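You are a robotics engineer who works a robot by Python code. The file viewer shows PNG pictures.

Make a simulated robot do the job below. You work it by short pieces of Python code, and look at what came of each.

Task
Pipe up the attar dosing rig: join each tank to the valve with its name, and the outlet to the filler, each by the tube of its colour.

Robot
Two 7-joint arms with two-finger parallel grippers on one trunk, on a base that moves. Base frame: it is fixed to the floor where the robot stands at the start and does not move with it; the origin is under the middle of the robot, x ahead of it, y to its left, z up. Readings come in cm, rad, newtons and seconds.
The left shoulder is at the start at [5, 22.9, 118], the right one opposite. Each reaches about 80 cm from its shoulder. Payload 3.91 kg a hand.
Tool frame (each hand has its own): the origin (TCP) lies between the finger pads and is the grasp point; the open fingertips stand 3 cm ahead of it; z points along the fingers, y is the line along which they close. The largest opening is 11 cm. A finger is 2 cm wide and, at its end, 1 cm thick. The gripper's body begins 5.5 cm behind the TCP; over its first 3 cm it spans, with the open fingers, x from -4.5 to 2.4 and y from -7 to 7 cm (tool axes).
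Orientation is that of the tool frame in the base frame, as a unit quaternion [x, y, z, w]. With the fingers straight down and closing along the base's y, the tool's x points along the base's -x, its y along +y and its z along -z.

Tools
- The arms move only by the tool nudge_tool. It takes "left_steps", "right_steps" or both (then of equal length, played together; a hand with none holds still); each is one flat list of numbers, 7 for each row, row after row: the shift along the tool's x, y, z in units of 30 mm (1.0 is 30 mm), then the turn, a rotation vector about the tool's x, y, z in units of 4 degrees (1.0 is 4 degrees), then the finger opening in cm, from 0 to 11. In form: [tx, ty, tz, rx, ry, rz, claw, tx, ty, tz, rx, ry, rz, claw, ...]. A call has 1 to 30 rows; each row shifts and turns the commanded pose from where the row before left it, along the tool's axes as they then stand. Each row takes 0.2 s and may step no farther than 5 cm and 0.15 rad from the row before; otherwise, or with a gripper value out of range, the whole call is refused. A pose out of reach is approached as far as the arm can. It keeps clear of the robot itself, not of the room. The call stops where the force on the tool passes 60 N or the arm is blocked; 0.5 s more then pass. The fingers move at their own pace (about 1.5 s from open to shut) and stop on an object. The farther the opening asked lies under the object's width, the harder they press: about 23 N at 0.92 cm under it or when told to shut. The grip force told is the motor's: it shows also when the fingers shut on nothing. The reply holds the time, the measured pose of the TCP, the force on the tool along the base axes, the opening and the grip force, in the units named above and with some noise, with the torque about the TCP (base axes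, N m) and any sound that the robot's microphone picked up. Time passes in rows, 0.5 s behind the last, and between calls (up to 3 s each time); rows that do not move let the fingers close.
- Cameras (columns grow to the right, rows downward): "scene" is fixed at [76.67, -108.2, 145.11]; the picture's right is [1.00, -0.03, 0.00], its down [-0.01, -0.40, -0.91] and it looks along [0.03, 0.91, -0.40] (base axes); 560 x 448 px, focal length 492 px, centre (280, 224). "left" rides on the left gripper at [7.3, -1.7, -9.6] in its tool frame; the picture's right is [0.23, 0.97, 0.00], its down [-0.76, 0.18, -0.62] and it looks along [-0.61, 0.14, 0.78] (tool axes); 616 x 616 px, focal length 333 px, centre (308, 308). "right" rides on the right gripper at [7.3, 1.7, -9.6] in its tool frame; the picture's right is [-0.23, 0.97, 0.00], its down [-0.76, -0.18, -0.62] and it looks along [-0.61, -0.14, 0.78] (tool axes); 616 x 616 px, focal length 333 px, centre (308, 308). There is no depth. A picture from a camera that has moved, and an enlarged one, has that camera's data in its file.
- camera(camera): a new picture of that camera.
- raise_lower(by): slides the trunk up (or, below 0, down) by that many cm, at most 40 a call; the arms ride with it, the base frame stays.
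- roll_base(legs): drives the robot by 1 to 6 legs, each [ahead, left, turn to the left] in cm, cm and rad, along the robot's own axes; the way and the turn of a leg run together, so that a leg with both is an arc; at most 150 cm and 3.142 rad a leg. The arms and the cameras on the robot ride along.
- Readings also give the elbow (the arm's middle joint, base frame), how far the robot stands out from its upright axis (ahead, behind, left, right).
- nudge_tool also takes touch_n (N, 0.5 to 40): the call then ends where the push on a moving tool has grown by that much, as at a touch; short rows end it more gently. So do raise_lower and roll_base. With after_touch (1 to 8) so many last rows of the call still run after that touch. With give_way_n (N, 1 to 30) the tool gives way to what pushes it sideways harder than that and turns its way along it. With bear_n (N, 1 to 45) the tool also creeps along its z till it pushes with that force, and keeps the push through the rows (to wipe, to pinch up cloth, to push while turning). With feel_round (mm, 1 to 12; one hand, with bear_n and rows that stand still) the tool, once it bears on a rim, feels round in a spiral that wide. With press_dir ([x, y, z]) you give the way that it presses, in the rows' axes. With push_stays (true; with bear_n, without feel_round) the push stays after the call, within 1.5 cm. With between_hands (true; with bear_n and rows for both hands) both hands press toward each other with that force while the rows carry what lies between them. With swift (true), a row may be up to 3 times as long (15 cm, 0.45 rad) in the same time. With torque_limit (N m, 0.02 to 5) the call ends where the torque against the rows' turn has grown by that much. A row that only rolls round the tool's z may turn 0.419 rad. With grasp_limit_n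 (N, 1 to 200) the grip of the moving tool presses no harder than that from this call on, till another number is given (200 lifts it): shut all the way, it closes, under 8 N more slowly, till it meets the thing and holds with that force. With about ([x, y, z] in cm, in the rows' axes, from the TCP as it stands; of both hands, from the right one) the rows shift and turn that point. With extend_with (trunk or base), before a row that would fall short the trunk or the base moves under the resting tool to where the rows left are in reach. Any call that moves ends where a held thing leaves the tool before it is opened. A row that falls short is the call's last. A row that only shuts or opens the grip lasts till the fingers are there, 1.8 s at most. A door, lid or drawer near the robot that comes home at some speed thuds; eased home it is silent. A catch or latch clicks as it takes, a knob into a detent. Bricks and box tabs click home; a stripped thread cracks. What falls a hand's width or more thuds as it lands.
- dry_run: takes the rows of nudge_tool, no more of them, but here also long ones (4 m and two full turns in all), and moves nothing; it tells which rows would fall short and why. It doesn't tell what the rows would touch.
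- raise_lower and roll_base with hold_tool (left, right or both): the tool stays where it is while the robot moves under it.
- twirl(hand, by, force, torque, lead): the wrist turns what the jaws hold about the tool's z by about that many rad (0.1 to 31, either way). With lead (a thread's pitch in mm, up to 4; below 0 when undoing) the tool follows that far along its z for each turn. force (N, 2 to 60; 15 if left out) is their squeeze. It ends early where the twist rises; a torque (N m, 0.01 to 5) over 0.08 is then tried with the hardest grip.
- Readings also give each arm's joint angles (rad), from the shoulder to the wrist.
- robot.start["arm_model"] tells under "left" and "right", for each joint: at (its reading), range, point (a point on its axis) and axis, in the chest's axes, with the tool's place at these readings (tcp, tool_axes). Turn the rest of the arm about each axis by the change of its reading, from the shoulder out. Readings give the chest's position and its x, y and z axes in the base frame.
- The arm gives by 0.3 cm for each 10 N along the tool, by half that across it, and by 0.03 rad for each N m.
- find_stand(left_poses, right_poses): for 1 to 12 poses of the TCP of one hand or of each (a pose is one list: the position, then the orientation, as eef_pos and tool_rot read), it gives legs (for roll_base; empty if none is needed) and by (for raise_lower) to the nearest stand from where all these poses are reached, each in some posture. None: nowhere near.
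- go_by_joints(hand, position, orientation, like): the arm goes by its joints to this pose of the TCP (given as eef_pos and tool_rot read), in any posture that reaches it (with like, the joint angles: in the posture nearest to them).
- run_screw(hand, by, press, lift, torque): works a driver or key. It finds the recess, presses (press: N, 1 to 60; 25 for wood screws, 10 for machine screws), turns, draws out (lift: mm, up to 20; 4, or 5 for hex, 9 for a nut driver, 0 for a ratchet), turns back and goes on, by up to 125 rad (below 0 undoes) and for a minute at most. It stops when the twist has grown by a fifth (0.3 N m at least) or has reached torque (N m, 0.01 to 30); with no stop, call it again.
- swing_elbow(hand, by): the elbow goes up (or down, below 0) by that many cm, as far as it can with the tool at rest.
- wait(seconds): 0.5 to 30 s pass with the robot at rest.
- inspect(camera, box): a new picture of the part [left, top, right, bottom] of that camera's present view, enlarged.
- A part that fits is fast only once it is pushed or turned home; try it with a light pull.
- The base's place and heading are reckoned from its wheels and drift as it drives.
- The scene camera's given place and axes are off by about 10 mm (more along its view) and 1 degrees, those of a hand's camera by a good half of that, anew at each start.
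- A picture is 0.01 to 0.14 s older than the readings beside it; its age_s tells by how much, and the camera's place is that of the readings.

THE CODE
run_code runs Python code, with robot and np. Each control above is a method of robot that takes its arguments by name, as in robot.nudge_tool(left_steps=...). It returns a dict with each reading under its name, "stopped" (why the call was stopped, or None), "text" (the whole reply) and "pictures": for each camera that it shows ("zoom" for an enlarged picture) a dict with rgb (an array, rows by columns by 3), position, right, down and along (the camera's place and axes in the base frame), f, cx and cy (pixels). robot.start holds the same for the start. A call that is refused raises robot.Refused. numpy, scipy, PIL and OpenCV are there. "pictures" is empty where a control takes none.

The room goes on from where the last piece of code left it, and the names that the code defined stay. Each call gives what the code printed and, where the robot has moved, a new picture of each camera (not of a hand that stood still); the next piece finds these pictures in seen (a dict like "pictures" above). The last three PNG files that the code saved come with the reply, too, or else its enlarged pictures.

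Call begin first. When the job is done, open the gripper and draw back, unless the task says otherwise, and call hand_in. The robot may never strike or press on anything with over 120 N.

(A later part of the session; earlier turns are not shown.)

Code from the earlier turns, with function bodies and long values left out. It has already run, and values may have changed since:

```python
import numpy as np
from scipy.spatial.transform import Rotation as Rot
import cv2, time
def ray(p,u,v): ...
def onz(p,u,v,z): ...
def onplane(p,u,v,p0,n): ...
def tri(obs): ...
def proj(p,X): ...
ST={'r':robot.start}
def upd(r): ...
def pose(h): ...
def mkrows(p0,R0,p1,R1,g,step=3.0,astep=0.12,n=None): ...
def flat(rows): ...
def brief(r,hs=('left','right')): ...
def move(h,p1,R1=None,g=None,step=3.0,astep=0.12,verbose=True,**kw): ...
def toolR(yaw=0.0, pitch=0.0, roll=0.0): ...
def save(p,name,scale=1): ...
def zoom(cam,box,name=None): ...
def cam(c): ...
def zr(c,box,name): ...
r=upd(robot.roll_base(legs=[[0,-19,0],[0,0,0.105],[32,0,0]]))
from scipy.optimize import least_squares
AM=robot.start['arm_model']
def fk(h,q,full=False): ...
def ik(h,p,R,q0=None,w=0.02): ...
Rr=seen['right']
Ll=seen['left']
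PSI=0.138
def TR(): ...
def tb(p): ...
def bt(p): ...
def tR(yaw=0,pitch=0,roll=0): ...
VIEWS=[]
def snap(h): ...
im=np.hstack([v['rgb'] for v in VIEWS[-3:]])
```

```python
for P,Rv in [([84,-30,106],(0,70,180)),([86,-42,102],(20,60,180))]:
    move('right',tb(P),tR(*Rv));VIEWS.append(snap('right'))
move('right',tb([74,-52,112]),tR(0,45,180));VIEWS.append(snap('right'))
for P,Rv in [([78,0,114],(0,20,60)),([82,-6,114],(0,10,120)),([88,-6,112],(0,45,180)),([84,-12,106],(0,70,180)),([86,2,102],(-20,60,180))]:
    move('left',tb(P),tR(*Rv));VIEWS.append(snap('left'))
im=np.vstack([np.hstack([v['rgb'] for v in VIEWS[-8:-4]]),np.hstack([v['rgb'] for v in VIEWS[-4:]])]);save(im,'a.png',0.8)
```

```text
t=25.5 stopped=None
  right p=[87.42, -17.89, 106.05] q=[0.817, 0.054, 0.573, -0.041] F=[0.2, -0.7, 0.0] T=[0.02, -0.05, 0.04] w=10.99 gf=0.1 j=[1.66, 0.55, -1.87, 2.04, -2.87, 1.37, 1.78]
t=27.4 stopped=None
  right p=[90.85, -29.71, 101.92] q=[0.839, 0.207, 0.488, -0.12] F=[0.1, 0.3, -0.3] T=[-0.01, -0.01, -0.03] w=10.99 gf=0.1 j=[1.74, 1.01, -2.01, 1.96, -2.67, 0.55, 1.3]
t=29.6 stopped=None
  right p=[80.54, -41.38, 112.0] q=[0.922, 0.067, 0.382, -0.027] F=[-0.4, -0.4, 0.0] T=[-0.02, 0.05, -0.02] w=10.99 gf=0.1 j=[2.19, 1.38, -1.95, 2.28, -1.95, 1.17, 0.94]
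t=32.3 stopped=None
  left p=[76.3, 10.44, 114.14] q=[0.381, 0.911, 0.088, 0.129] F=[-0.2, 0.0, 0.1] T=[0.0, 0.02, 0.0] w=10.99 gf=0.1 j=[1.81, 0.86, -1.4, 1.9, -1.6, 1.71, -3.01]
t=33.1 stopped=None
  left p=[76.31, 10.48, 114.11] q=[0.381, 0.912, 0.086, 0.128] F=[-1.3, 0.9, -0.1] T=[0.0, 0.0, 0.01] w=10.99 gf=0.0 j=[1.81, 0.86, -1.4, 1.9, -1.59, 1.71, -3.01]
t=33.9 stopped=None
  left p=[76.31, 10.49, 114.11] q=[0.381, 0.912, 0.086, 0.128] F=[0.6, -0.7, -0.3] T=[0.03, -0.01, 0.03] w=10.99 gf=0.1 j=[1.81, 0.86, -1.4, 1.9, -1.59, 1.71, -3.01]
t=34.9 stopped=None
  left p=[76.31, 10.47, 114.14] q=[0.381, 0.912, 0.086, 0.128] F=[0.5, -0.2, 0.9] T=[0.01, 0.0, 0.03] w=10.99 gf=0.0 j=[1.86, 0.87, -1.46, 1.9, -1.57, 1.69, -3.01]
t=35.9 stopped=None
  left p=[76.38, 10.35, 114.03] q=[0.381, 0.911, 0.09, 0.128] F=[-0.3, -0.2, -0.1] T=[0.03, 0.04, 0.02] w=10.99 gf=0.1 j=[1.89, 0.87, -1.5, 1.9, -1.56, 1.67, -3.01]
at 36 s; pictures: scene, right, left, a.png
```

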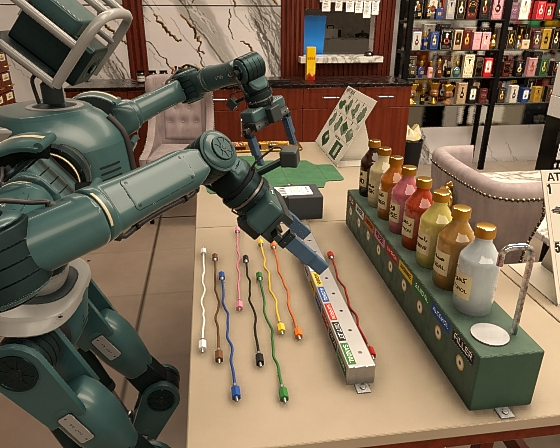

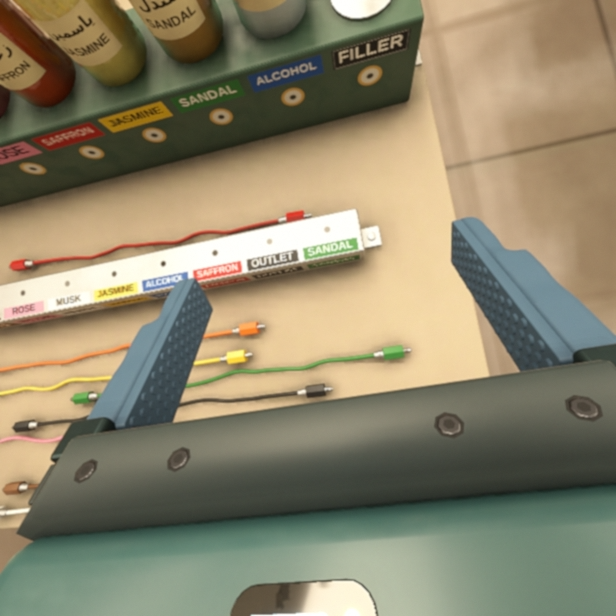

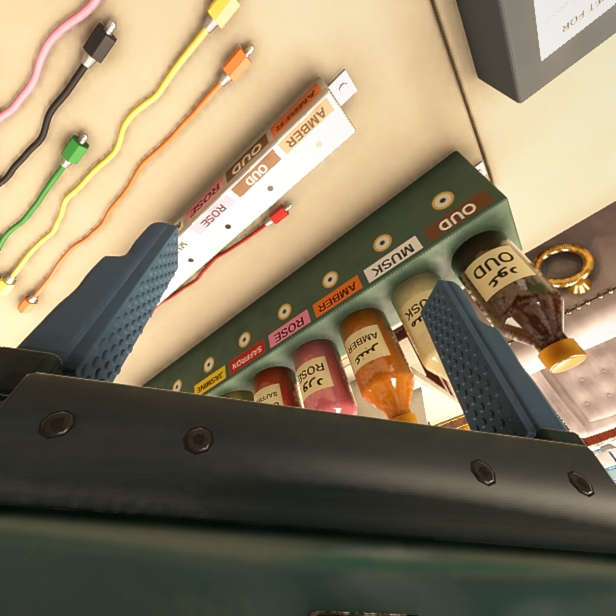

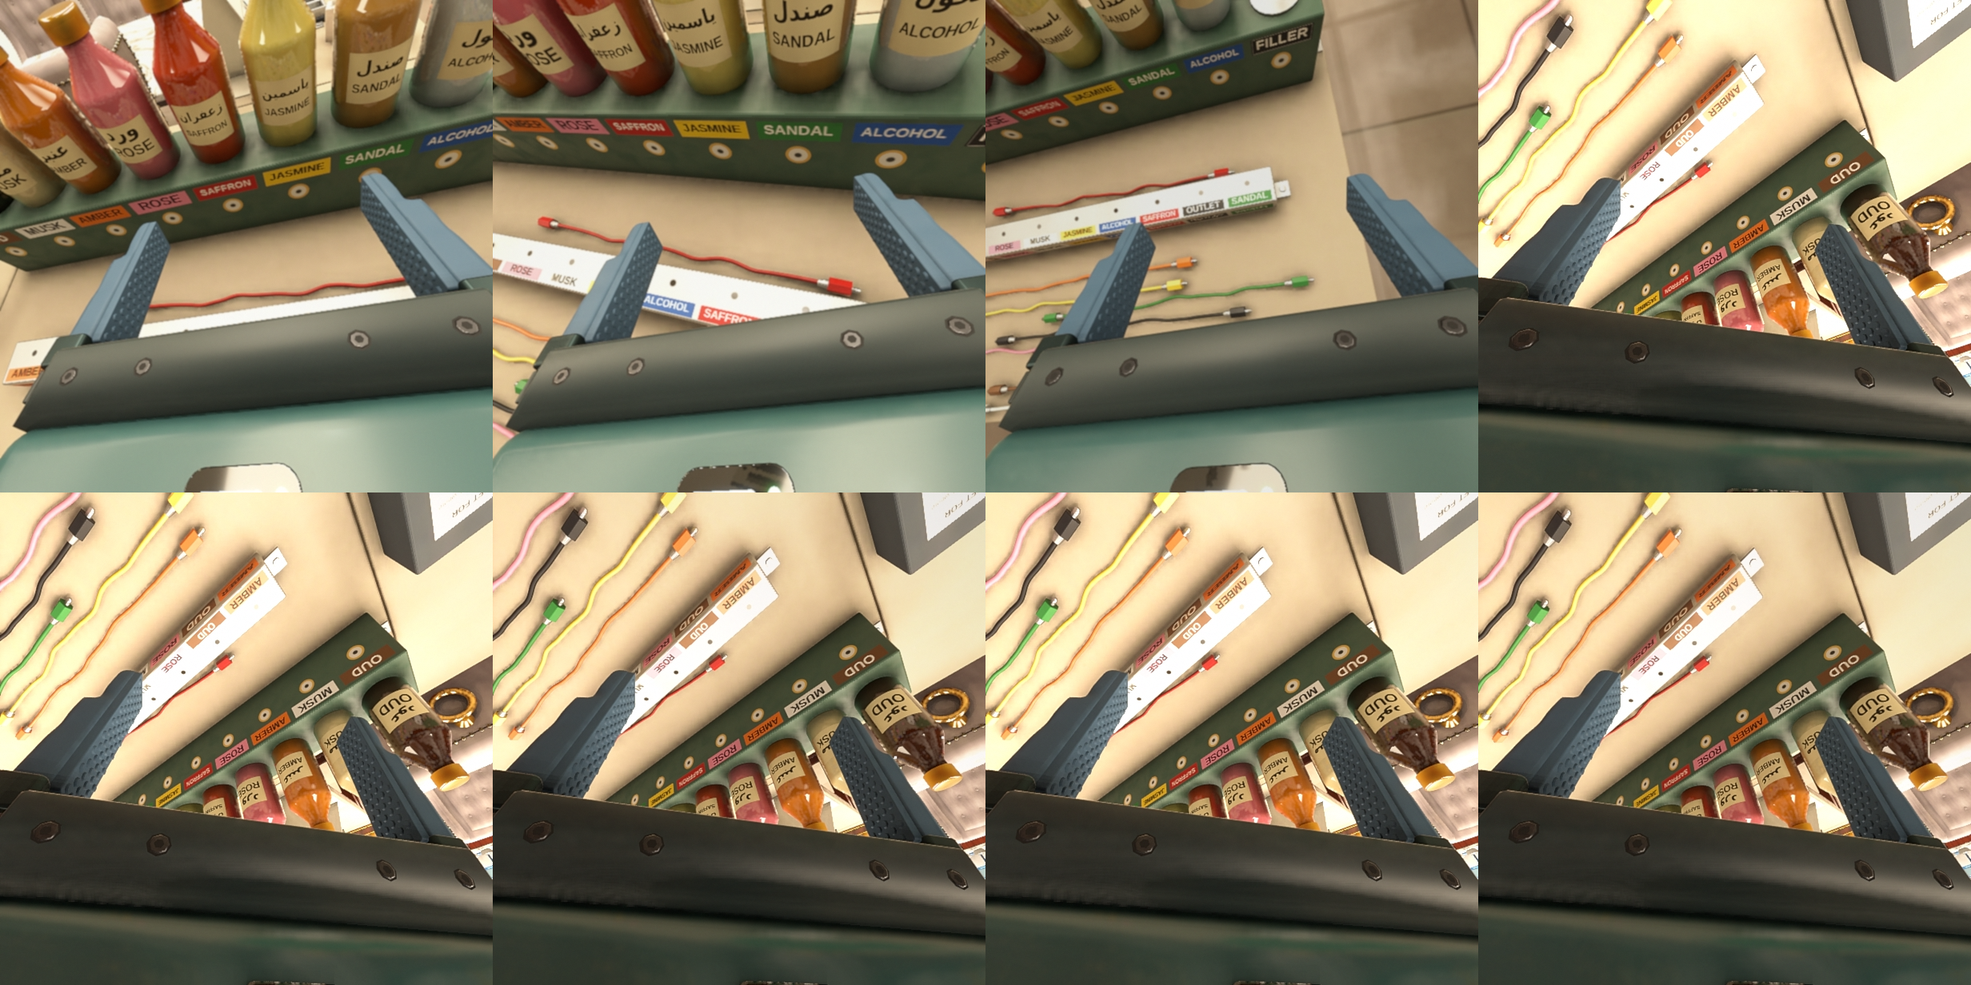

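```python
VIEWS=VIEWS[:-4]
class Short(Exception): pass
def go(h,p1,R1=None,g=None,tol=0.6,verbose=False,**kw):
    r=move(h,p1,R1,g,verbose=verbose,**kw)
    p,R=pose(h)
    e=0 if p1 is None else np.linalg.norm(p-p1); a=0 if R1 is None else (R.inv()*R1).magnitude()
    if r['stopped'] or e>tol or a>0.04:
        print(r['text']); raise Short('%s e=%.2f a=%.3f %s'%(h,e,a,r['stopped']))
    return r
for P,Rv in [([78,0,114],(0,15,-50)),([82,-4,114],(0,10,-120)),([88,-6,112],(0,45,-180)),([84,-12,106],(0,70,180)),([86,2,102],(-20,60,180)),([76,8,110],(0,45,180))]:
    go('left',tb(P),tR(*Rv),verbose=True);VIEWS.append(snap('left'))
im=np.vstack([np.hstack([v['rgb'] for v in VIEWS[-6:-3]]),np.hstack([v['rgb'] for v in VIEWS[-3:]])]);save(im,'a.png',0.8)
```

```text
t=40.1 stopped=None
  left p=[77.33, 10.72, 113.84] q=[-0.48, 0.868, -0.049, 0.12] F=[0.5, 0.0, -0.2] T=[0.0, 0.01, -0.04] w=10.99 gf=0.0 j=[1.88, 0.85, -1.51, 1.83, -1.52, 1.66, -1.26]
t=43.2 stopped=None
  left p=[81.73, 7.32, 113.92] q=[0.895, -0.438, 0.073, -0.049] F=[-0.8, 0.9, -0.2] T=[-0.02, 0.02, 0.0] w=10.99 gf=0.0 j=[1.87, 0.65, -1.54, 1.56, -1.48, 1.69, -0.1]
t=46.3 stopped=None
  left p=[87.83, 6.09, 112.1] q=[0.921, 0.065, 0.383, -0.027] F=[0.4, -0.3, 0.3] T=[-0.01, 0.0, 0.04] w=10.99 gf=0.2 j=[1.77, 0.7, -1.58, 1.81, -2.12, 1.34, 1.22]
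t=48.3 stopped=None
  left p=[85.04, -0.36, 106.03] q=[0.817, 0.057, 0.572, -0.043] F=[-0.2, 0.8, 0.0] T=[-0.02, -0.05, 0.0] w=10.99 gf=0.0 j=[1.66, 0.56, -1.86, 2.06, -2.86, 1.46, 1.79]
t=50.4 stopped=None
  left p=[84.92, 14.07, 101.97] q=[0.861, -0.092, 0.498, 0.053] F=[-0.6, 0.7, 0.0] T=[0.02, -0.02, -0.01] w=10.99 gf=0.1 j=[1.8, 1.11, -2.06, 2.01, -2.66, 0.56, 1.3]
t=52.3 stopped=None
  left p=[74.02, 18.37, 109.79] q=[0.922, 0.063, 0.381, -0.022] F=[0.7, 0.2, -0.9] T=[-0.03, -0.02, 0.0] w=10.99 gf=0.0 j=[2.18, 1.32, -2.02, 2.32, -2.06, 1.18, 1.13]
at 53 s; pictures: scene, left, a.png
```

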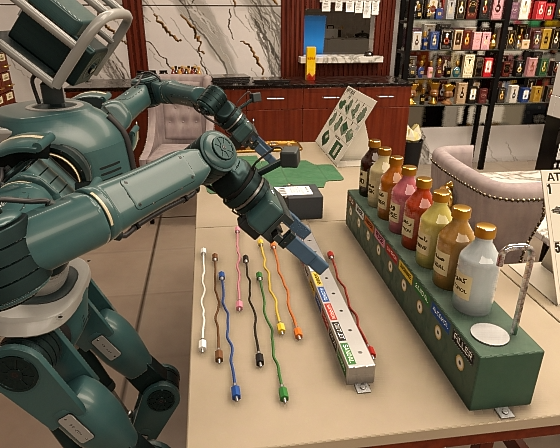

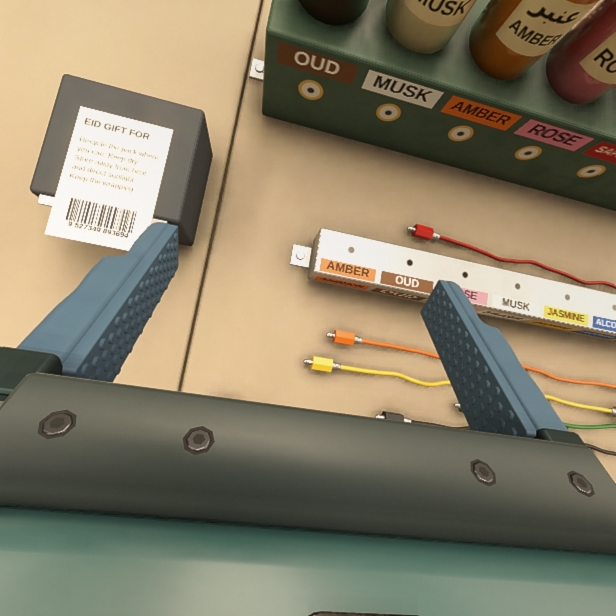

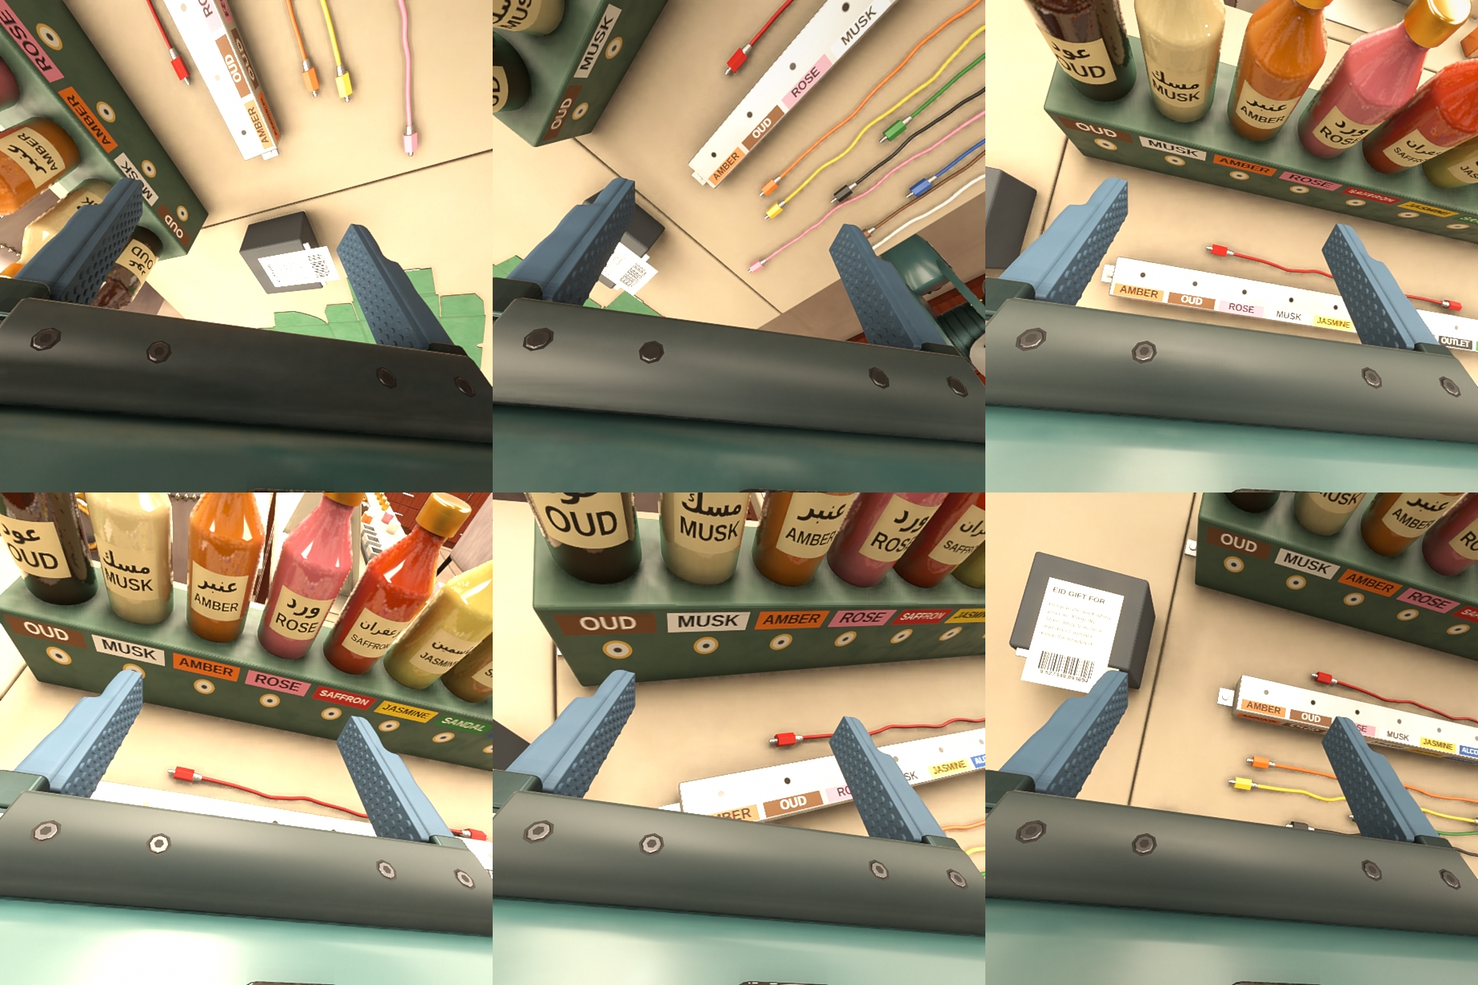

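```python
RACK=['OUD','MUSK','AMBER','ROSE','SAFFRON','JASMINE','SANDAL','ALCOHOL','FILLER']
RAIL=['AMBER','OUD','ROSE','MUSK','JASMINE','ALCOHOL','SAFFRON','OUTLET','SANDAL']
PT={}
for i,n in enumerate(RACK): PT['T_'+n]=tb([102.4,9.3-i*8.55,89.3])
for i,n in enumerate(RAIL): PT['V_'+n]=tb([86.3,1.7-i*6.6,88.5])
DC={'left':np.zeros(6),'right':np.zeros(6),'scene':np.zeros(6)}
def corr(p,h=None,d=None):
    h=h or p['h']; d=DC[h] if d is None else d
    M=np.array([p['right'],p['down'],p['along']]).T
    M=Rot.from_matrix(M).as_matrix()
    M2=M@Rot.from_rotvec(d[3:]).as_matrix()
    q=dict(p);q['position']=np.array(p['position'])+M@d[:3];q['right'],q['down'],q['along']=M2.T
    return q
def projN(p,X):
    d=np.array(X)-np.array(p['position']);z=d@p['along']
    return np.stack([p['cx']+p['f']*(d@p['right'])/z,p['cy']+p['f']*(d@p['down'])/z],-1)
def rect(p,C,e1,e2,half,res,half2=None):
    half2=half2 or half
    a=np.arange(-half,half+res/2,res);b=np.arange(-half2,half2+res/2,res)
    A,B=np.meshgrid(a,b)
    X=C+A[...,None]*e1+B[...,None]*e2
    uv=projN(p,X).astype(np.float32)-0.5
    return cv2.remap(p['rgb'],uv[...,0],uv[...,1],cv2.INTER_CUBIC,borderMode=cv2.BORDER_CONSTANT)
def tmpl(kind,res):
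    hh=1.35 if kind=='T' else 0.7
    a=np.arange(-hh,hh+res/2,res);r=np.hypot(*np.meshgrid(a,a))
    if kind=='T': t=np.where(r<0.28,40,np.where(r<0.78,180,np.where(r<1.0,150,60)))
    else: t=np.where(r<0.3,60,220)
    return cv2.GaussianBlur(t.astype(np.float32),(0,0),0.06/res),hh
def findport(p,name,search=2.0,C=None):
    kind=name[0];res=0.03
    C=PT[name] if C is None else C
    e1=tb([0,-1,0]);e2=np.array([0,0,-1.]) if kind=='T' else tb([-1,0,0])
    t,hh=tmpl(kind,res)
    if (C-p['position'])@p['along']<3: return None
    im=rect(p,C,e1,e2,search+hh,res)
    g=cv2.cvtColor(im,cv2.COLOR_RGB2GRAY).astype(np.float32)
    m=cv2.matchTemplate(g,t,cv2.TM_CCOEFF_NORMED)
    j,i=np.unravel_index(m.argmax(),m.shape)
    X=C+e1*(i*res-search)+e2*(j*res-search)
    return X,projN(p,X),m.max(),im
def detect(search,thr=0.8):
    OBS=[]
    for k,v in enumerate(VIEWS):
        p=corr(v)
        for n in PT:
            uv=projN(p,PT[n])
            if not(8<uv[0]<608 and 8<uv[1]<430): continue
            f=findport(p,n,search)
            if f and f[2]>thr: OBS.append((k,n,f[1],f[2]))
    return OBS
def ba(OBS):
    names=sorted(set(o[1] for o in OBS))
    def f(x):
        ps=[corr(v,d=x[:6] if v['h']=='left' else x[6:12]) for v in VIEWS]
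        r=[projN(ps[k],x[12+3*names.index(n):15+3*names.index(n)])-uv for k,n,uv,s in OBS]
        return np.r_[np.concatenate(r),x[:12]/np.tile([1,1,1,.02,.02,.02],2)*0.3]
    x0=np.r_[DC['left'],DC['right'],np.concatenate([PT[n] for n in names])]
    s=least_squares(f,x0,loss='soft_l1',f_scale=0.7)
    DC['left'],DC['right']=s.x[:6],s.x[6:12]
    for i,n in enumerate(names): PT[n]=s.x[12+3*i:15+3*i]
    r=np.linalg.norm(s.fun[:-12].reshape(-1,2),axis=1)
    print(len(OBS),'med',np.median(r),'n>2',(r>2).sum(),'max',r.max())
    return r
OBS=detect(2.2);r=ba(OBS)
OBS=detect(0.8);r=ba(OBS)
print(DC)
for n in PT: print(n,bt(PT[n]).round(2),sum(o[1]==n for o in OBS))
for k in range(len(VIEWS)): print(k,VIEWS[k]['h'],np.round([x for x,o in zip(r,OBS) if o[0]==k],1))
```

```text
60 med 0.41748226961435675 n>2 1 max 2.104130244803225
60 med 0.3954778321447892 n>2 1 max 2.1618672522828373
{'left': array([-0.34481   , -0.11022503,  0.10232366,  0.01553851,  0.0094366 ,
        0.00229937]), 'right': array([-0.31279208,  0.13207879, -0.21526401,  0.00849593, -0.01490441,
        0.00586918]), 'scene': array([0., 0., 0., 0., 0., 0.])}
T_OUD [102.4   9.3  89.3] 0
T_MUSK [102.4    0.75  89.3 ] 0
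T_AMBER [102.4  -7.8  89.3] 0
T_ROSE [102.4  -16.35  89.3 ] 0
T_SAFFRON [102.4 -24.9  89.3] 0
T_JASMINE [102.4  -33.45  89.3 ] 0
T_SANDAL [102.4 -42.   89.3] 0
T_ALCOHOL [102.4  -50.55  89.3 ] 0
T_FILLER [102.4 -59.1  89.3] 0
V_AMBER [85.79  1.32 88.88] 8
V_OUD [85.72 -5.29 88.89] 7
V_ROSE [ 85.66 -11.91  88.95] 7
V_MUSK [ 85.59 -18.5   88.97] 7
V_JASMINE [ 85.52 -25.09  88.98] 8
V_ALCOHOL [ 85.44 -31.67  89.02] 7
V_SAFFRON [ 85.38 -38.23  88.98] 6
V_OUTLET [ 85.34 -44.86  89.  ] 6
V_SANDAL [ 85.28 -51.48  88.9 ] 4
0 right [0.3 0.2 0.6 1.  1.1 0.9]
1 left [0.6 0.6 0.5 0.4 0.3]
2 right [2.2 1.1 0.9 0.8]
3 right [0.2 0.8 1.1 0.8 0.6]
4 right [0.3 0.1 0.2 0.2 0.2 0.5]
5 right []
6 right [0.3 0.2 0.2 0.5]
7 right [0.4 0.3 0.4 0.3 0.3 0.8 0.8]
8 left [0.8 0.7 0.6 0.9]
9 left [0.4 0.3]
10 left [0.3 0.1 0.2]
11 left [0.6 0.5 0.1 0.  0.2 0.8]
12 left []
13 left [0.3 0.4 0.5]
14 left [0.3 0.1 0.2 0.3 0.6]
at 53 s; pictures: none, as the robot has not moved
```

```python
ims=[]
for k,n in [(0,'T_SANDAL'),(5,'T_JASMINE'),(6,'T_SANDAL'),(7,'T_FILLER'),(12,'T_AMBER'),(13,'T_OUD')]:
    f=findport(corr(VIEWS[k]),n,2.2);print(bt(f[0]).round(2),f[2]);ims.append(f[3])
save(np.hstack(ims),'a.png')
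```

```text
[102.4  -41.96  88.02] 0.7089246
[102.4  -33.95  88.71] 0.7125545
[102.4  -41.54  88.14] 0.6501274
[102.4  -59.3   88.11] 0.70739436
[102.4   -8.33  88.77] 0.67811537
[102.4    8.65  88.71] 0.64812946
at 53 s; pictures: a.png
```

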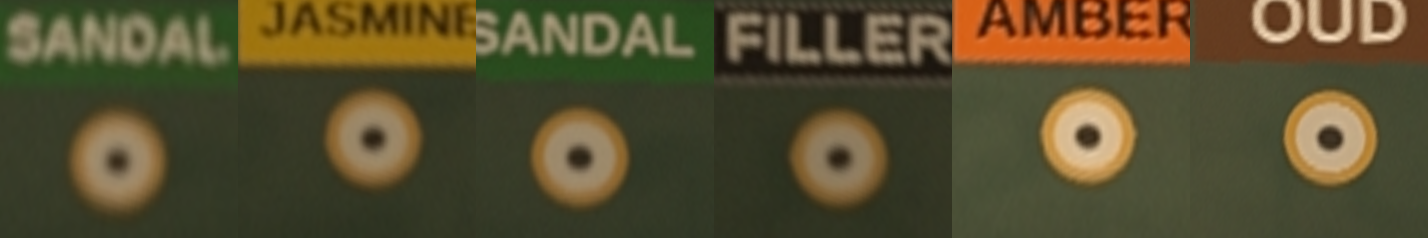

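```python
def tmpl(kind,res):
    hh=1.6 if kind=='T' else 0.7
    a=np.arange(-hh,hh+res/2,res);r=np.hypot(*np.meshgrid(a,a))
    if kind=='T': t=np.where(r<0.35,40,np.where(r<1.0,180,np.where(r<1.3,150,60)))
    else: t=np.where(r<0.33,60,220)
    return cv2.GaussianBlur(t.astype(np.float32),(0,0),0.08/res),hh
for n in RACK: PT['T_'+n]=PT['T_'+n]+tb([-1.0,-0.2,0])
OBS=detect(2.0);r=ba(OBS)
OBS=detect(0.8);r=ba(OBS)
print(DC)
for n in PT: print(n,bt(PT[n]).round(2),sum(o[1]==n for o in OBS))
for k in range(len(VIEWS)): print(k,VIEWS[k]['h'],np.round([x for x,o in zip(r,OBS) if o[0]==k],1))
```

```text
138 med 0.5941095986562528 n>2 2 max 2.043422199178806
142 med 0.6123949990246454 n>2 1 max 2.086510115072574
{'left': array([-0.25871367, -0.38706895, -0.01544962,  0.00697587,  0.00709332,
        0.0025848 ]), 'right': array([-0.38744809, -0.0625624 , -0.33738154,  0.00177994, -0.01336836,
        0.00648418]), 'scene': array([0., 0., 0., 0., 0., 0.])}
T_OUD [100.68   8.4   90.89] 9
T_MUSK [ 1.0054e+02 -2.0000e-02  9.1000e+01] 10
T_AMBER [100.42  -8.42  91.03] 10
T_ROSE [100.33 -16.84  91.03] 12
T_SAFFRON [100.24 -25.19  91.06] 9
T_JASMINE [100.17 -33.6   91.07] 11
T_SANDAL [100.04 -41.96  91.11] 9
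T_ALCOHOL [ 99.95 -50.36  91.14] 7
T_FILLER [ 99.96 -58.84  90.99] 5
V_AMBER [85.76  1.32 88.99] 8
V_OUD [85.71 -5.31 88.96] 7
V_ROSE [ 85.62 -11.89  89.03] 7
V_MUSK [ 85.55 -18.5   89.05] 7
V_JASMINE [ 85.47 -25.1   89.05] 8
V_ALCOHOL [ 85.41 -31.66  89.13] 7
V_SAFFRON [ 85.34 -38.23  89.11] 6
V_OUTLET [ 85.3  -44.86  89.12] 6
V_SANDAL [ 85.25 -51.48  89.02] 4
0 right [1.1 1.4 1.4 1.2 0.7 0.8 0.3 1.  1.2 1.2 0.9]
1 left [0.7 0.7 0.5 0.3 0.8 0.5 0.7 0.5 0.4]
2 right [1.8 1.  1.2 1.2 1.8 0.8 0.9 0.7]
3 right [2.  1.8 1.4 0.9 0.3 0.8 1.1 0.7 0.7]
4 right [1.1 0.6 0.7 0.5 0.5 0.1 0.1 0.3 0.4 0.4 0.6 0.2 0.2 0.5]
5 right [1.2 1.4 1.5 1.2 1.5 1.6 2.1]
6 right [0.1 0.7 1.  0.5 1.  0.7 1.  0.5 0.5 0.3 0.7]
7 right [0.7 0.6 0.8 0.5 0.5 0.5 0.8 0.8 0.8 0.9 0.8 1.2 1. ]
8 left [0.3 0.2 0.3 0.5 0.3 0.6 0.7 0.8 0.8 0.5 0.7]
9 left [0.3 0.4 0.3 0.3 0.6 0.7]
10 left [0.3 0.2 0.1 0.1 0.2]
11 left [0.9 0.4 0.1 0.2 0.3 0.4 0.5 0.7 0.5 0.2 0.2 0.2 0.5]
12 left [0.4 0.5 0.4 0.7 1.  0.9]
13 left [0.5 0.1 0.3 0.4 0.7 0.6 1.1 0.5 0.7]
14 left [0.6 0.5 0.4 0.1 0.1 0.6 0.4 0.5 0.3 0.4]
at 53 s; pictures: none, as the robot has not moved
```

```python
def model(x):
    # x: rack centre(3), rack pitch, rail centre(3), rail pitch, yawT, yawV
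    P={}
    for i,n in enumerate(RACK): P['T_'+n]=x[:3]+(4-i)*x[3]*np.array([-np.sin(x[8]),np.cos(x[8]),0])
    for i,n in enumerate(RAIL): P['V_'+n]=x[4:7]+(4-i)*x[7]*np.array([-np.sin(x[9]),np.cos(x[9]),0])
    return P
def ba2(use):
    def f(x):
        P=model(x[12:22]);e=x[22:]*use
        ps=[]
        for v in VIEWS:
            j=0 if v['h']=='left' else 1
            q=corr(v,d=x[6*j:6*j+6]);q['f']=q['f']*(1+e[j]);q['k']=e[2+j]
            if j==0: q['position']=q['position']+e[4:7]
            ps.append(q)
        r=[]
        for k,n,uv,s in OBS:
            u=projN(ps[k],P[n])-308;rr=(u@u)/333**2
            r.append(308+u*(1+ps[k]['k']*rr)-uv)
        return np.r_[np.concatenate(r),x[22:]*0.01]
    x0=np.r_[DC['left'],DC['right'],PT['T_SAFFRON'],8.4,PT['V_JASMINE'],6.6,.128,.128,np.zeros(7)]
    s=least_squares(f,x0,loss='soft_l1',f_scale=0.7)
    r=np.linalg.norm(s.fun[:-7].reshape(-1,2),axis=1)
    print('use',use,'med',np.median(r).round(2),'rms',np.sqrt((r**2).mean()).round(2));print(s.x[:12].round(4),s.x[12:22].round(3),(s.x[22:]*use).round(4))
    return s.x,r
np.set_printoptions(suppress=True,linewidth=170)
for use in ([0]*7,[1,1,0,0,0,0,0],[1,1,1,1,0,0,0],[0,0,0,0,1,1,1],[1]*7):
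    x,r=ba2(np.array(use))
```

```text
use [0 0 0 0 0 0 0] med 0.63 rms 0.84
[-0.2288 -0.3835 -0.0004  0.007   0.0065  0.0024 -0.319  -0.0763 -0.3255  0.0016 -0.0148  0.0062] [102.773 -11.185  91.033   8.393  88.131 -13.082  89.043   6.596   0.128   0.128] [0. 0. 0. 0. 0. 0. 0.]
use [1 1 0 0 0 0 0] med 0.63 rms 0.83
[-0.2351 -0.3908 -0.1015  0.0068  0.0066  0.0023 -0.3561 -0.0919 -0.1677  0.0011 -0.0139  0.0064] [102.773 -11.184  91.035   8.394  88.13  -13.08   89.05    6.595   0.128   0.128] [ 0.0028 -0.0051  0.      0.      0.      0.      0.    ]
use [1 1 1 1 0 0 0] med 0.61 rms 0.83
[-0.2423 -0.3656 -0.1361  0.0074  0.0068  0.0023 -0.3655 -0.106  -0.1513  0.0008 -0.0137  0.0065] [102.772 -11.181  91.035   8.394  88.13  -13.081  89.05    6.596   0.128   0.128] [ 0.0027 -0.0044  0.0024 -0.0022  0.      0.      0.    ]
use [0 0 0 0 1 1 1] med 0.58 rms 0.83
[-0.2311 -0.3692  0.0127  0.0076  0.0063  0.003  -0.3608 -0.1324 -0.4418 -0.0004 -0.0146  0.0072] [102.774 -11.139  91.092   8.407  88.107 -13.028  89.107   6.606   0.128   0.128] [-0.      0.      0.      0.     -0.0307  0.0846  0.1203]
use [1 1 1 1 1 1 1] med 0.52 rms 0.81
[-0.2468 -0.3531 -0.096   0.008   0.0067  0.0028 -0.4509 -0.1851 -0.1702 -0.0021 -0.0127  0.0076] [102.763 -11.129  91.117   8.409  88.093 -13.021  89.137   6.606   0.128   0.128] [ 0.0022 -0.0078  0.0022 -0.0036 -0.052   0.0922  0.1543]
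at 53 s; pictures: none, as the robot has not moved
```

```python
x,r=ba2(np.zeros(7));DC['left']=x[:6];DC['right']=x[6:12];PT.update(model(x[12:22]));PSI=0.128
for n in PT: print(n,bt(PT[n]).round(2))
# scene camera calibration from ports
sc=dict(cam('scene'));sc['h']='scene'
z1=zoom('scene',[320,270,470,390],'a.png')
z2=zoom('scene',[190,120,350,290],'b.png')
def ortho(p,cx,cy,hx,hy,z=85.8,res=0.03):
    # picture: up=+x', left=+y'
    return rect(p,tb([cx,cy,z]),tb([0,-1,0]),tb([-1,0,0]),hy,res,hx)
go('right',tb([78,-42,104]),tR(0,38,180))
v=snap('right');save(ortho(corr(v),78,-42,20,20,res=0.04),'c.png')
```

```text
use [0. 0. 0. 0. 0. 0. 0.] med 0.63 rms 0.84
[-0.2288 -0.3835 -0.0004  0.007   0.0065  0.0024 -0.319  -0.0763 -0.3255  0.0016 -0.0148  0.0062] [102.773 -11.185  91.033   8.393  88.131 -13.082  89.043   6.596   0.128   0.128] [0. 0. 0. 0. 0. 0. 0.]
T_OUD [100.5    9.36  91.03]
T_MUSK [100.5    0.97  91.03]
T_AMBER [100.5   -7.43  91.03]
T_ROSE [100.5  -15.82  91.03]
T_SAFFRON [100.5  -24.21  91.03]
T_JASMINE [100.51 -32.61  91.03]
T_SANDAL [100.51 -41.    91.03]
T_ALCOHOL [100.51 -49.39  91.03]
T_FILLER [100.51 -57.79  91.03]
V_AMBER [85.73  2.16 89.04]
V_OUD [85.73 -4.44 89.04]
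V_ROSE [ 85.74 -11.03  89.04]
V_MUSK [ 85.74 -17.63  89.04]
V_JASMINE [ 85.74 -24.23  89.04]
V_ALCOHOL [ 85.74 -30.82  89.04]
V_SAFFRON [ 85.74 -37.42  89.04]
V_OUTLET [ 85.75 -44.01  89.04]
V_SANDAL [ 85.75 -50.61  89.04]
at 55 s; pictures: scene, right, a.png, b.png, c.png
```

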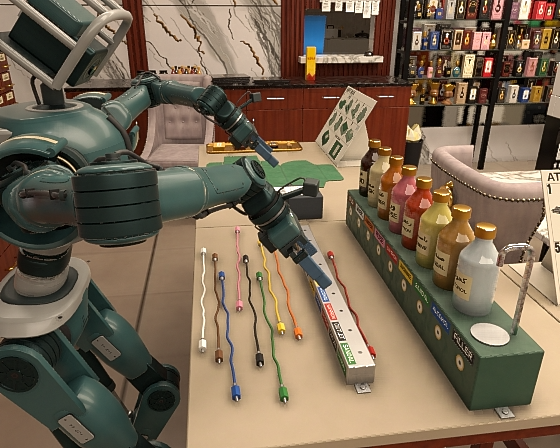

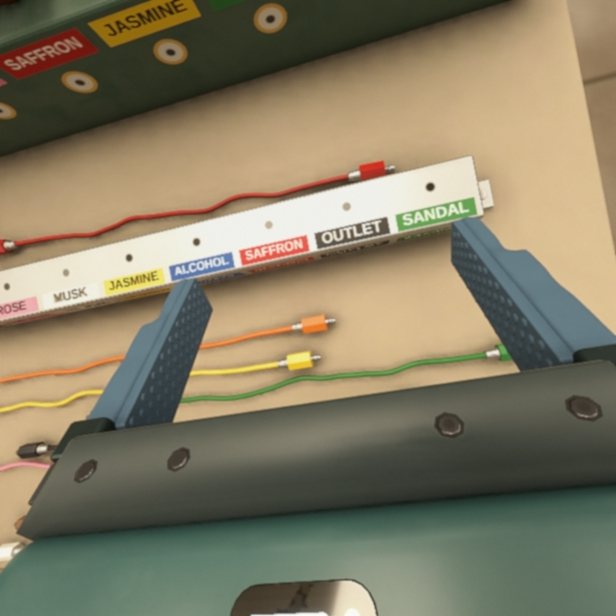

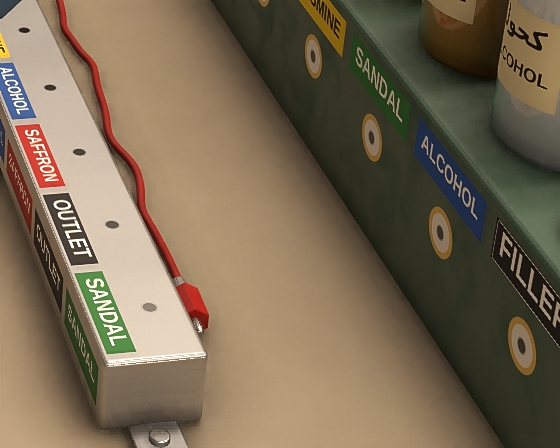

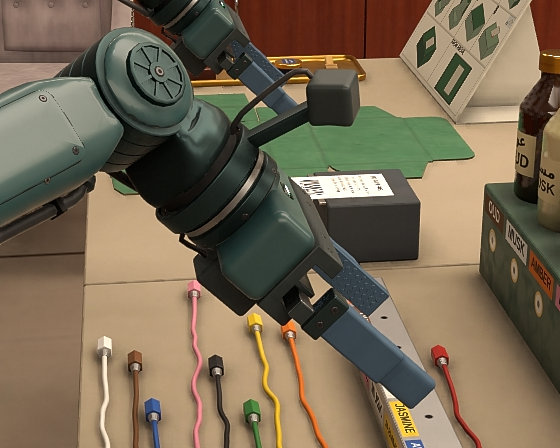

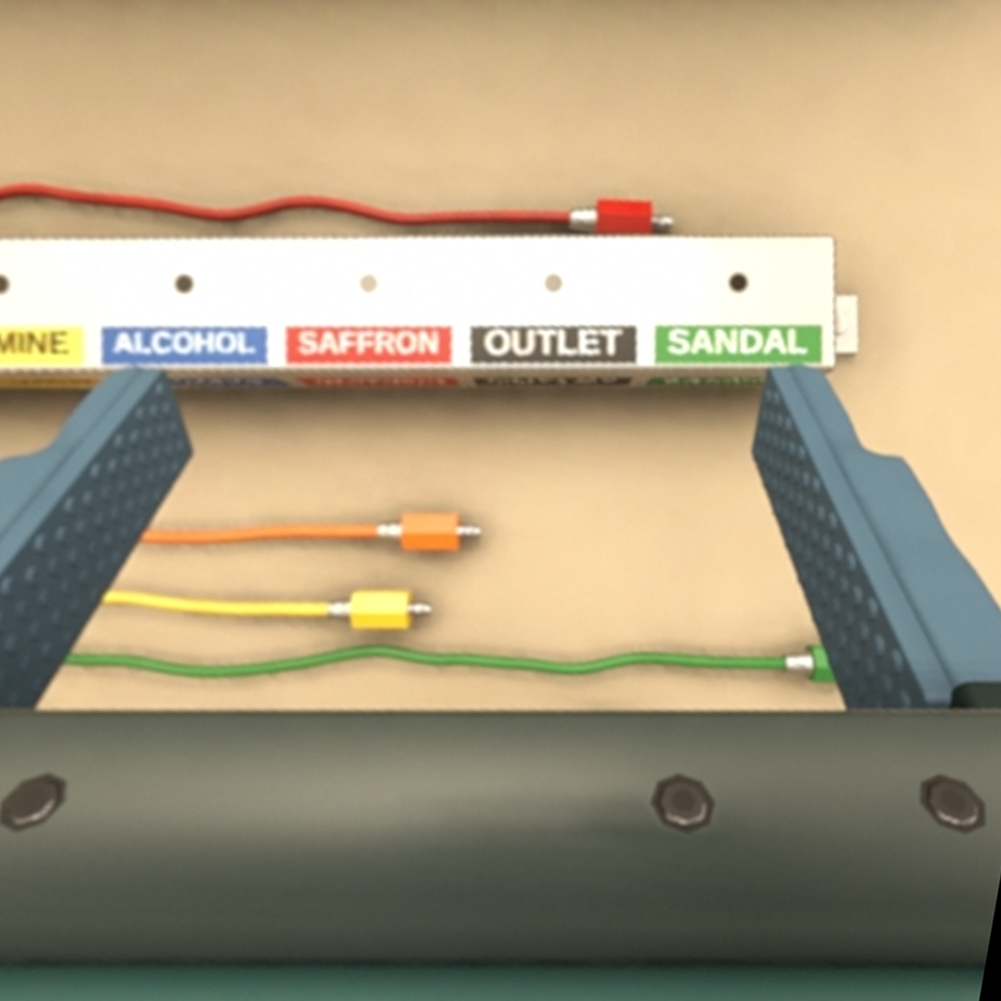

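```python
def camtool(h):
    # corrected camera in tool frame, averaged
    ps=[];Rs=[]
    for v in VIEWS:
        if v['h']!=h: continue
        M=Rot.from_matrix(np.array([v['right'],v['down'],v['along']]).T)
        ps.append(v['tR'].inv().apply(v['position']-v['tp']));Rs.append((v['tR'].inv()*M).as_quat())
    Rs=[q*np.sign(q@Rs[0]) for q in Rs]
    M=Rot.from_quat(np.mean(Rs,0)).as_matrix()
    print(h,np.mean(ps,0).round(3),np.std(ps,0).round(3),np.std(Rs,0).round(4))
    return dict(position=np.mean(ps,0),right=M[:,0],down=M[:,1],along=M[:,2],f=333.4,cx=308,cy=308,h=h)
CT={h:camtool(h) for h in ('left','right')}
for h in CT:
    c=corr(CT[h]);print(h,c['position'],[projN(c,[a,b,3]).round(1) for a in(1,-1) for b in(5.5,-5.5)])
def graspR(a,th):
    a=np.array(a,float);a[2]=0;a/=np.linalg.norm(a);t=np.radians(th);up=np.array([0,0,1.])
    z=np.cos(t)*a-np.sin(t)*up;x=np.sin(t)*a+np.cos(t)*up
    return Rot.from_matrix(np.array([x,np.cross(z,x),z]).T)
go('left',tb([62,22,118]),tR(0,45,180))
go('right',tb([84,-25,108]),tR(45,35,180),verbose=True)
go('right',tb([90,-10,100]),graspR(tb([0,1,0]),55),verbose=True)
v=snap('right');save(ortho(corr(v),90,-8,10,10,res=0.025),'c.png')
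```

```text
left [ 7.27  -1.683 -9.65 ] [0.106 0.09  0.107] [0.0006 0.0007 0.0006 0.0005]
right [ 7.291  1.682 -9.595] [0.057 0.13  0.091] [0.0007 0.0008 0.0004 0.0006]
left [ 7.51041784 -1.97386329 -9.41122776] [array([437. , 277.5]), array([181.3, 224.6]), array([417.7, 311.8]), array([181.3, 267.2])]
right [ 7.61869474  1.43119612 -9.80196621] [array([448.6, 216.7]), array([196.8, 271.9]), array([448., 259.]), array([214.9, 305.7])]
t=58.5 stopped=None
  right p=[86.54, -13.95, 108.19] q=[0.856, 0.42, 0.27, -0.134] F=[0.4, -0.2, -0.1] T=[0.01, -0.02, 0.03] w=10.99 gf=0.0 j=[1.92, 0.55, -1.86, 1.69, -1.48, 0.86, 0.36]
t=60.4 stopped=None
  right p=[90.45, 1.65, 99.89] q=[0.629, 0.717, 0.197, -0.228] F=[0.3, 0.6, 0.3] T=[-0.02, 0.02, 0.04] w=10.99 gf=0.0 j=[1.52, -0.12, -1.56, 0.55, -1.09, 1.19, -1.03]
at 61 s; pictures: scene, right, left, c.png
```

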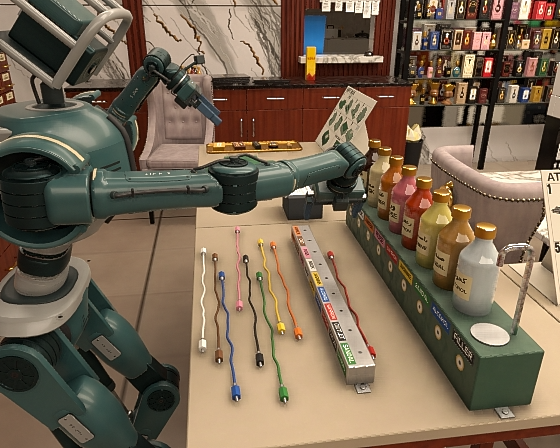

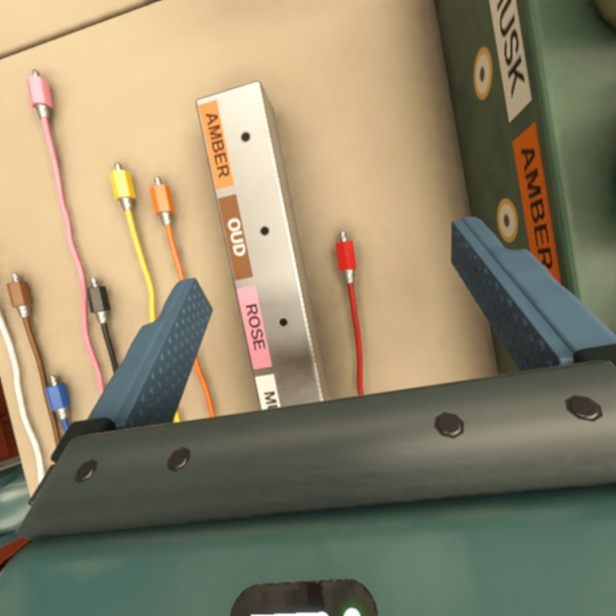

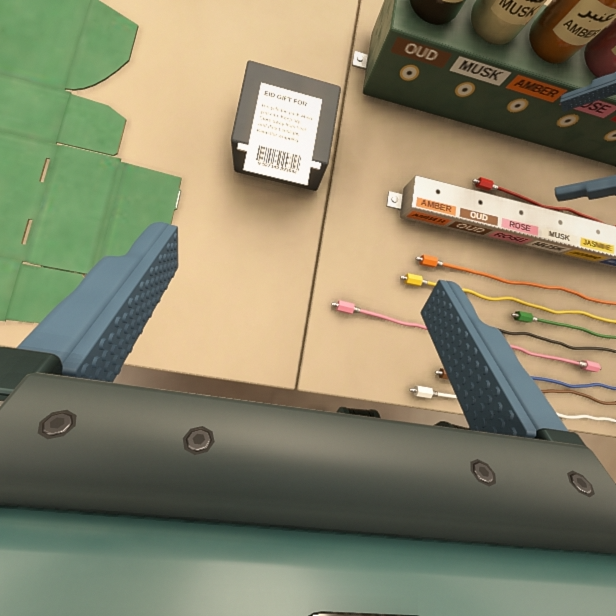

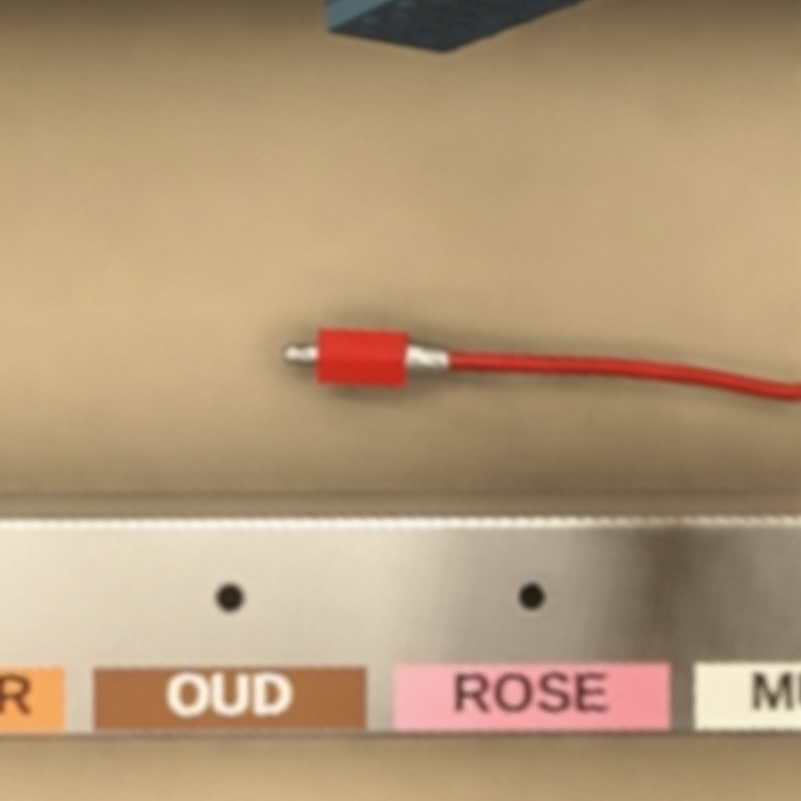

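```python
t0=time.time()
rs=[robot.camera(camera='right') for i in range(8)]
print(time.time()-t0, rs[0].keys(), [r.get('clock') for r in rs])
print(np.array([r['pictures']['right']['position'] for r in rs]).std(0),np.array([r['pictures']['right']['along'] for r in rs]).std(0))
t0=time.time()
rs=[robot.wait(seconds=0.5) for i in range(8)]
print(time.time()-t0)
print(np.array([r['right_eef_pos'] for r in rs]),np.array([r['right_tool_rot'] for r in rs]).std(0))
print(np.array([r['right_joint angles'] for r in rs]).std(0),np.array([r['chest position'] for r in rs]).std(0))
zoom('right',[295,205,398,308],'a.png')
zoom('right',[100,145,203,248],'b.png')
```

```text
4.932653427124023 dict_keys(['stopped', 'text', 'taken', 'pictures']) [None, None, None, None, None, None, None, None]
[0. 0. 0.] [0. 0. 0.]
1.6849405765533447
[[90.51  1.66 99.93]
 [90.52  1.65 99.93]
 [90.52  1.65 99.92]
 [90.51  1.65 99.92]
 [90.51  1.66 99.92]
 [90.51  1.66 99.92]
 [90.51  1.66 99.92]
 [90.51  1.65 99.92]] [0. 0. 0. 0.]
[0. 0. 0. 0. 0. 0. 0.] [0. 0. 0.]
at 65 s; pictures: scene, a.png, b.png
```

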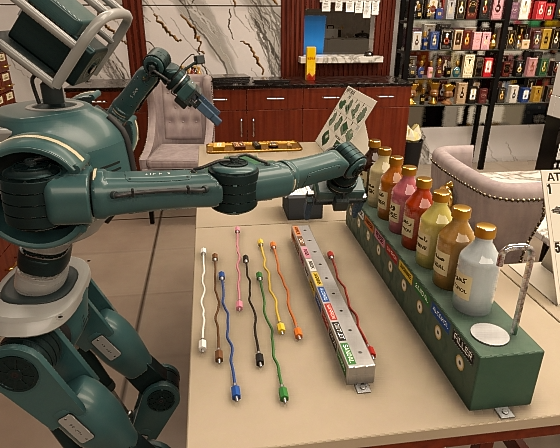

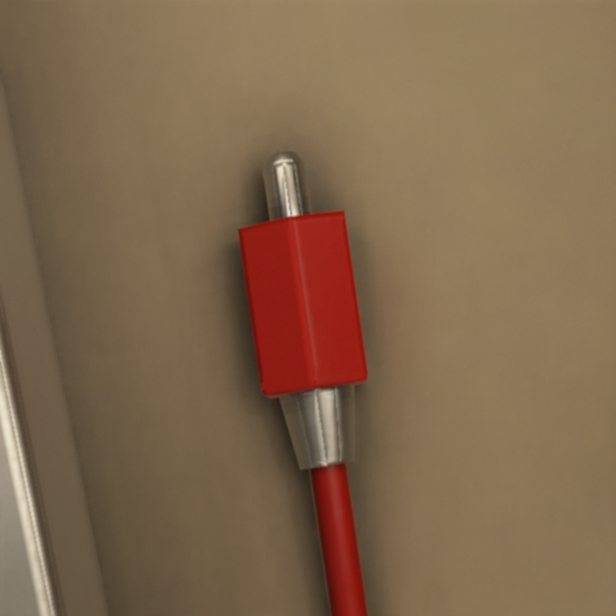

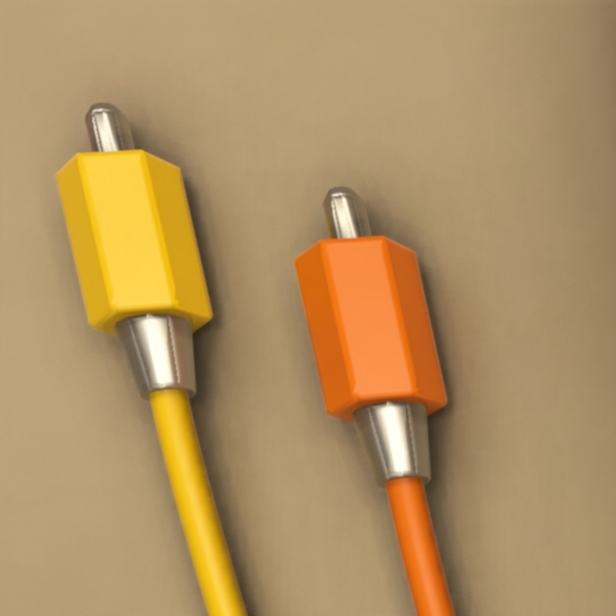

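```python
for v in VIEWS:
    M=Rot.from_matrix(np.array([v['right'],v['down'],v['along']]).T);c=CT[v['h']]
    M0=Rot.from_matrix(np.array([c['right'],c['down'],c['along']]).T)
    print(v['h'],(v['position']-v['tp']-v['tR'].apply(c['position'])).round(2),((v['tR']*M0)*M.inv()).as_rotvec().round(4))
def fromtool(v):
    c=CT[v['h']];q=dict(v);q['position']=v['tp']+v['tR'].apply(c['position'])
    for k in('right','down','along'):q[k]=v['tR'].apply(c[k])
    return q
V0=VIEWS;VIEWS=[fromtool(v) for v in V0]
x2,r2=ba2(np.zeros(7));VIEWS=V0
```

```text
right [ 0.08 -0.13  0.15] [0.0014 0.0003 0.0008]
left [-0.01 -0.19 -0.17] [ 0.0028 -0.001   0.    ]
right [0.08 0.08 0.09] [-0.0019 -0.0016 -0.0018]
right [ 0.14 -0.12 -0.06] [-0.0002 -0.0011  0.0033]
right [-0.01  0.18 -0.06] [-0.0008 -0.001  -0.0019]
right [ 0.15 -0.08  0.04] [0.0018 0.     0.0013]
right [0.08 0.03 0.05] [-0.0001  0.      0.0001]
right [-0.09  0.09  0.05] [ 0.0027 -0.0007  0.0006]
left [ 0.15 -0.14 -0.09] [-0.0006  0.0013  0.0001]
left [-0.21 -0.12  0.07] [-0.0023  0.0003  0.0018]
left [-0.05 -0.06  0.08] [-0.0013  0.0001 -0.0015]
left [0.04 0.08 0.01] [ 0.0006  0.0007 -0.002 ]
left [-0.09 -0.01 -0.04] [ 0.0009  0.0004 -0.0004]
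left [-0.   -0.1  -0.11] [0.0012 0.0016 0.0032]
left [-0.04 -0.03  0.1 ] [-0.0008 -0.0007  0.0002]
use [0. 0. 0. 0. 0. 0. 0.] med 0.96 rms 1.07
[-0.1616 -0.233   0.0426  0.0115  0.0041  0.004  -0.3215 -0.376  -0.337  -0.0069 -0.0155  0.0091] [102.8   -11.173  90.967   8.409  88.128 -13.044  89.014   6.605   0.126   0.127] [0. 0. 0. 0. 0. 0. 0.]
at 65 s; pictures: none, as the robot has not moved
```

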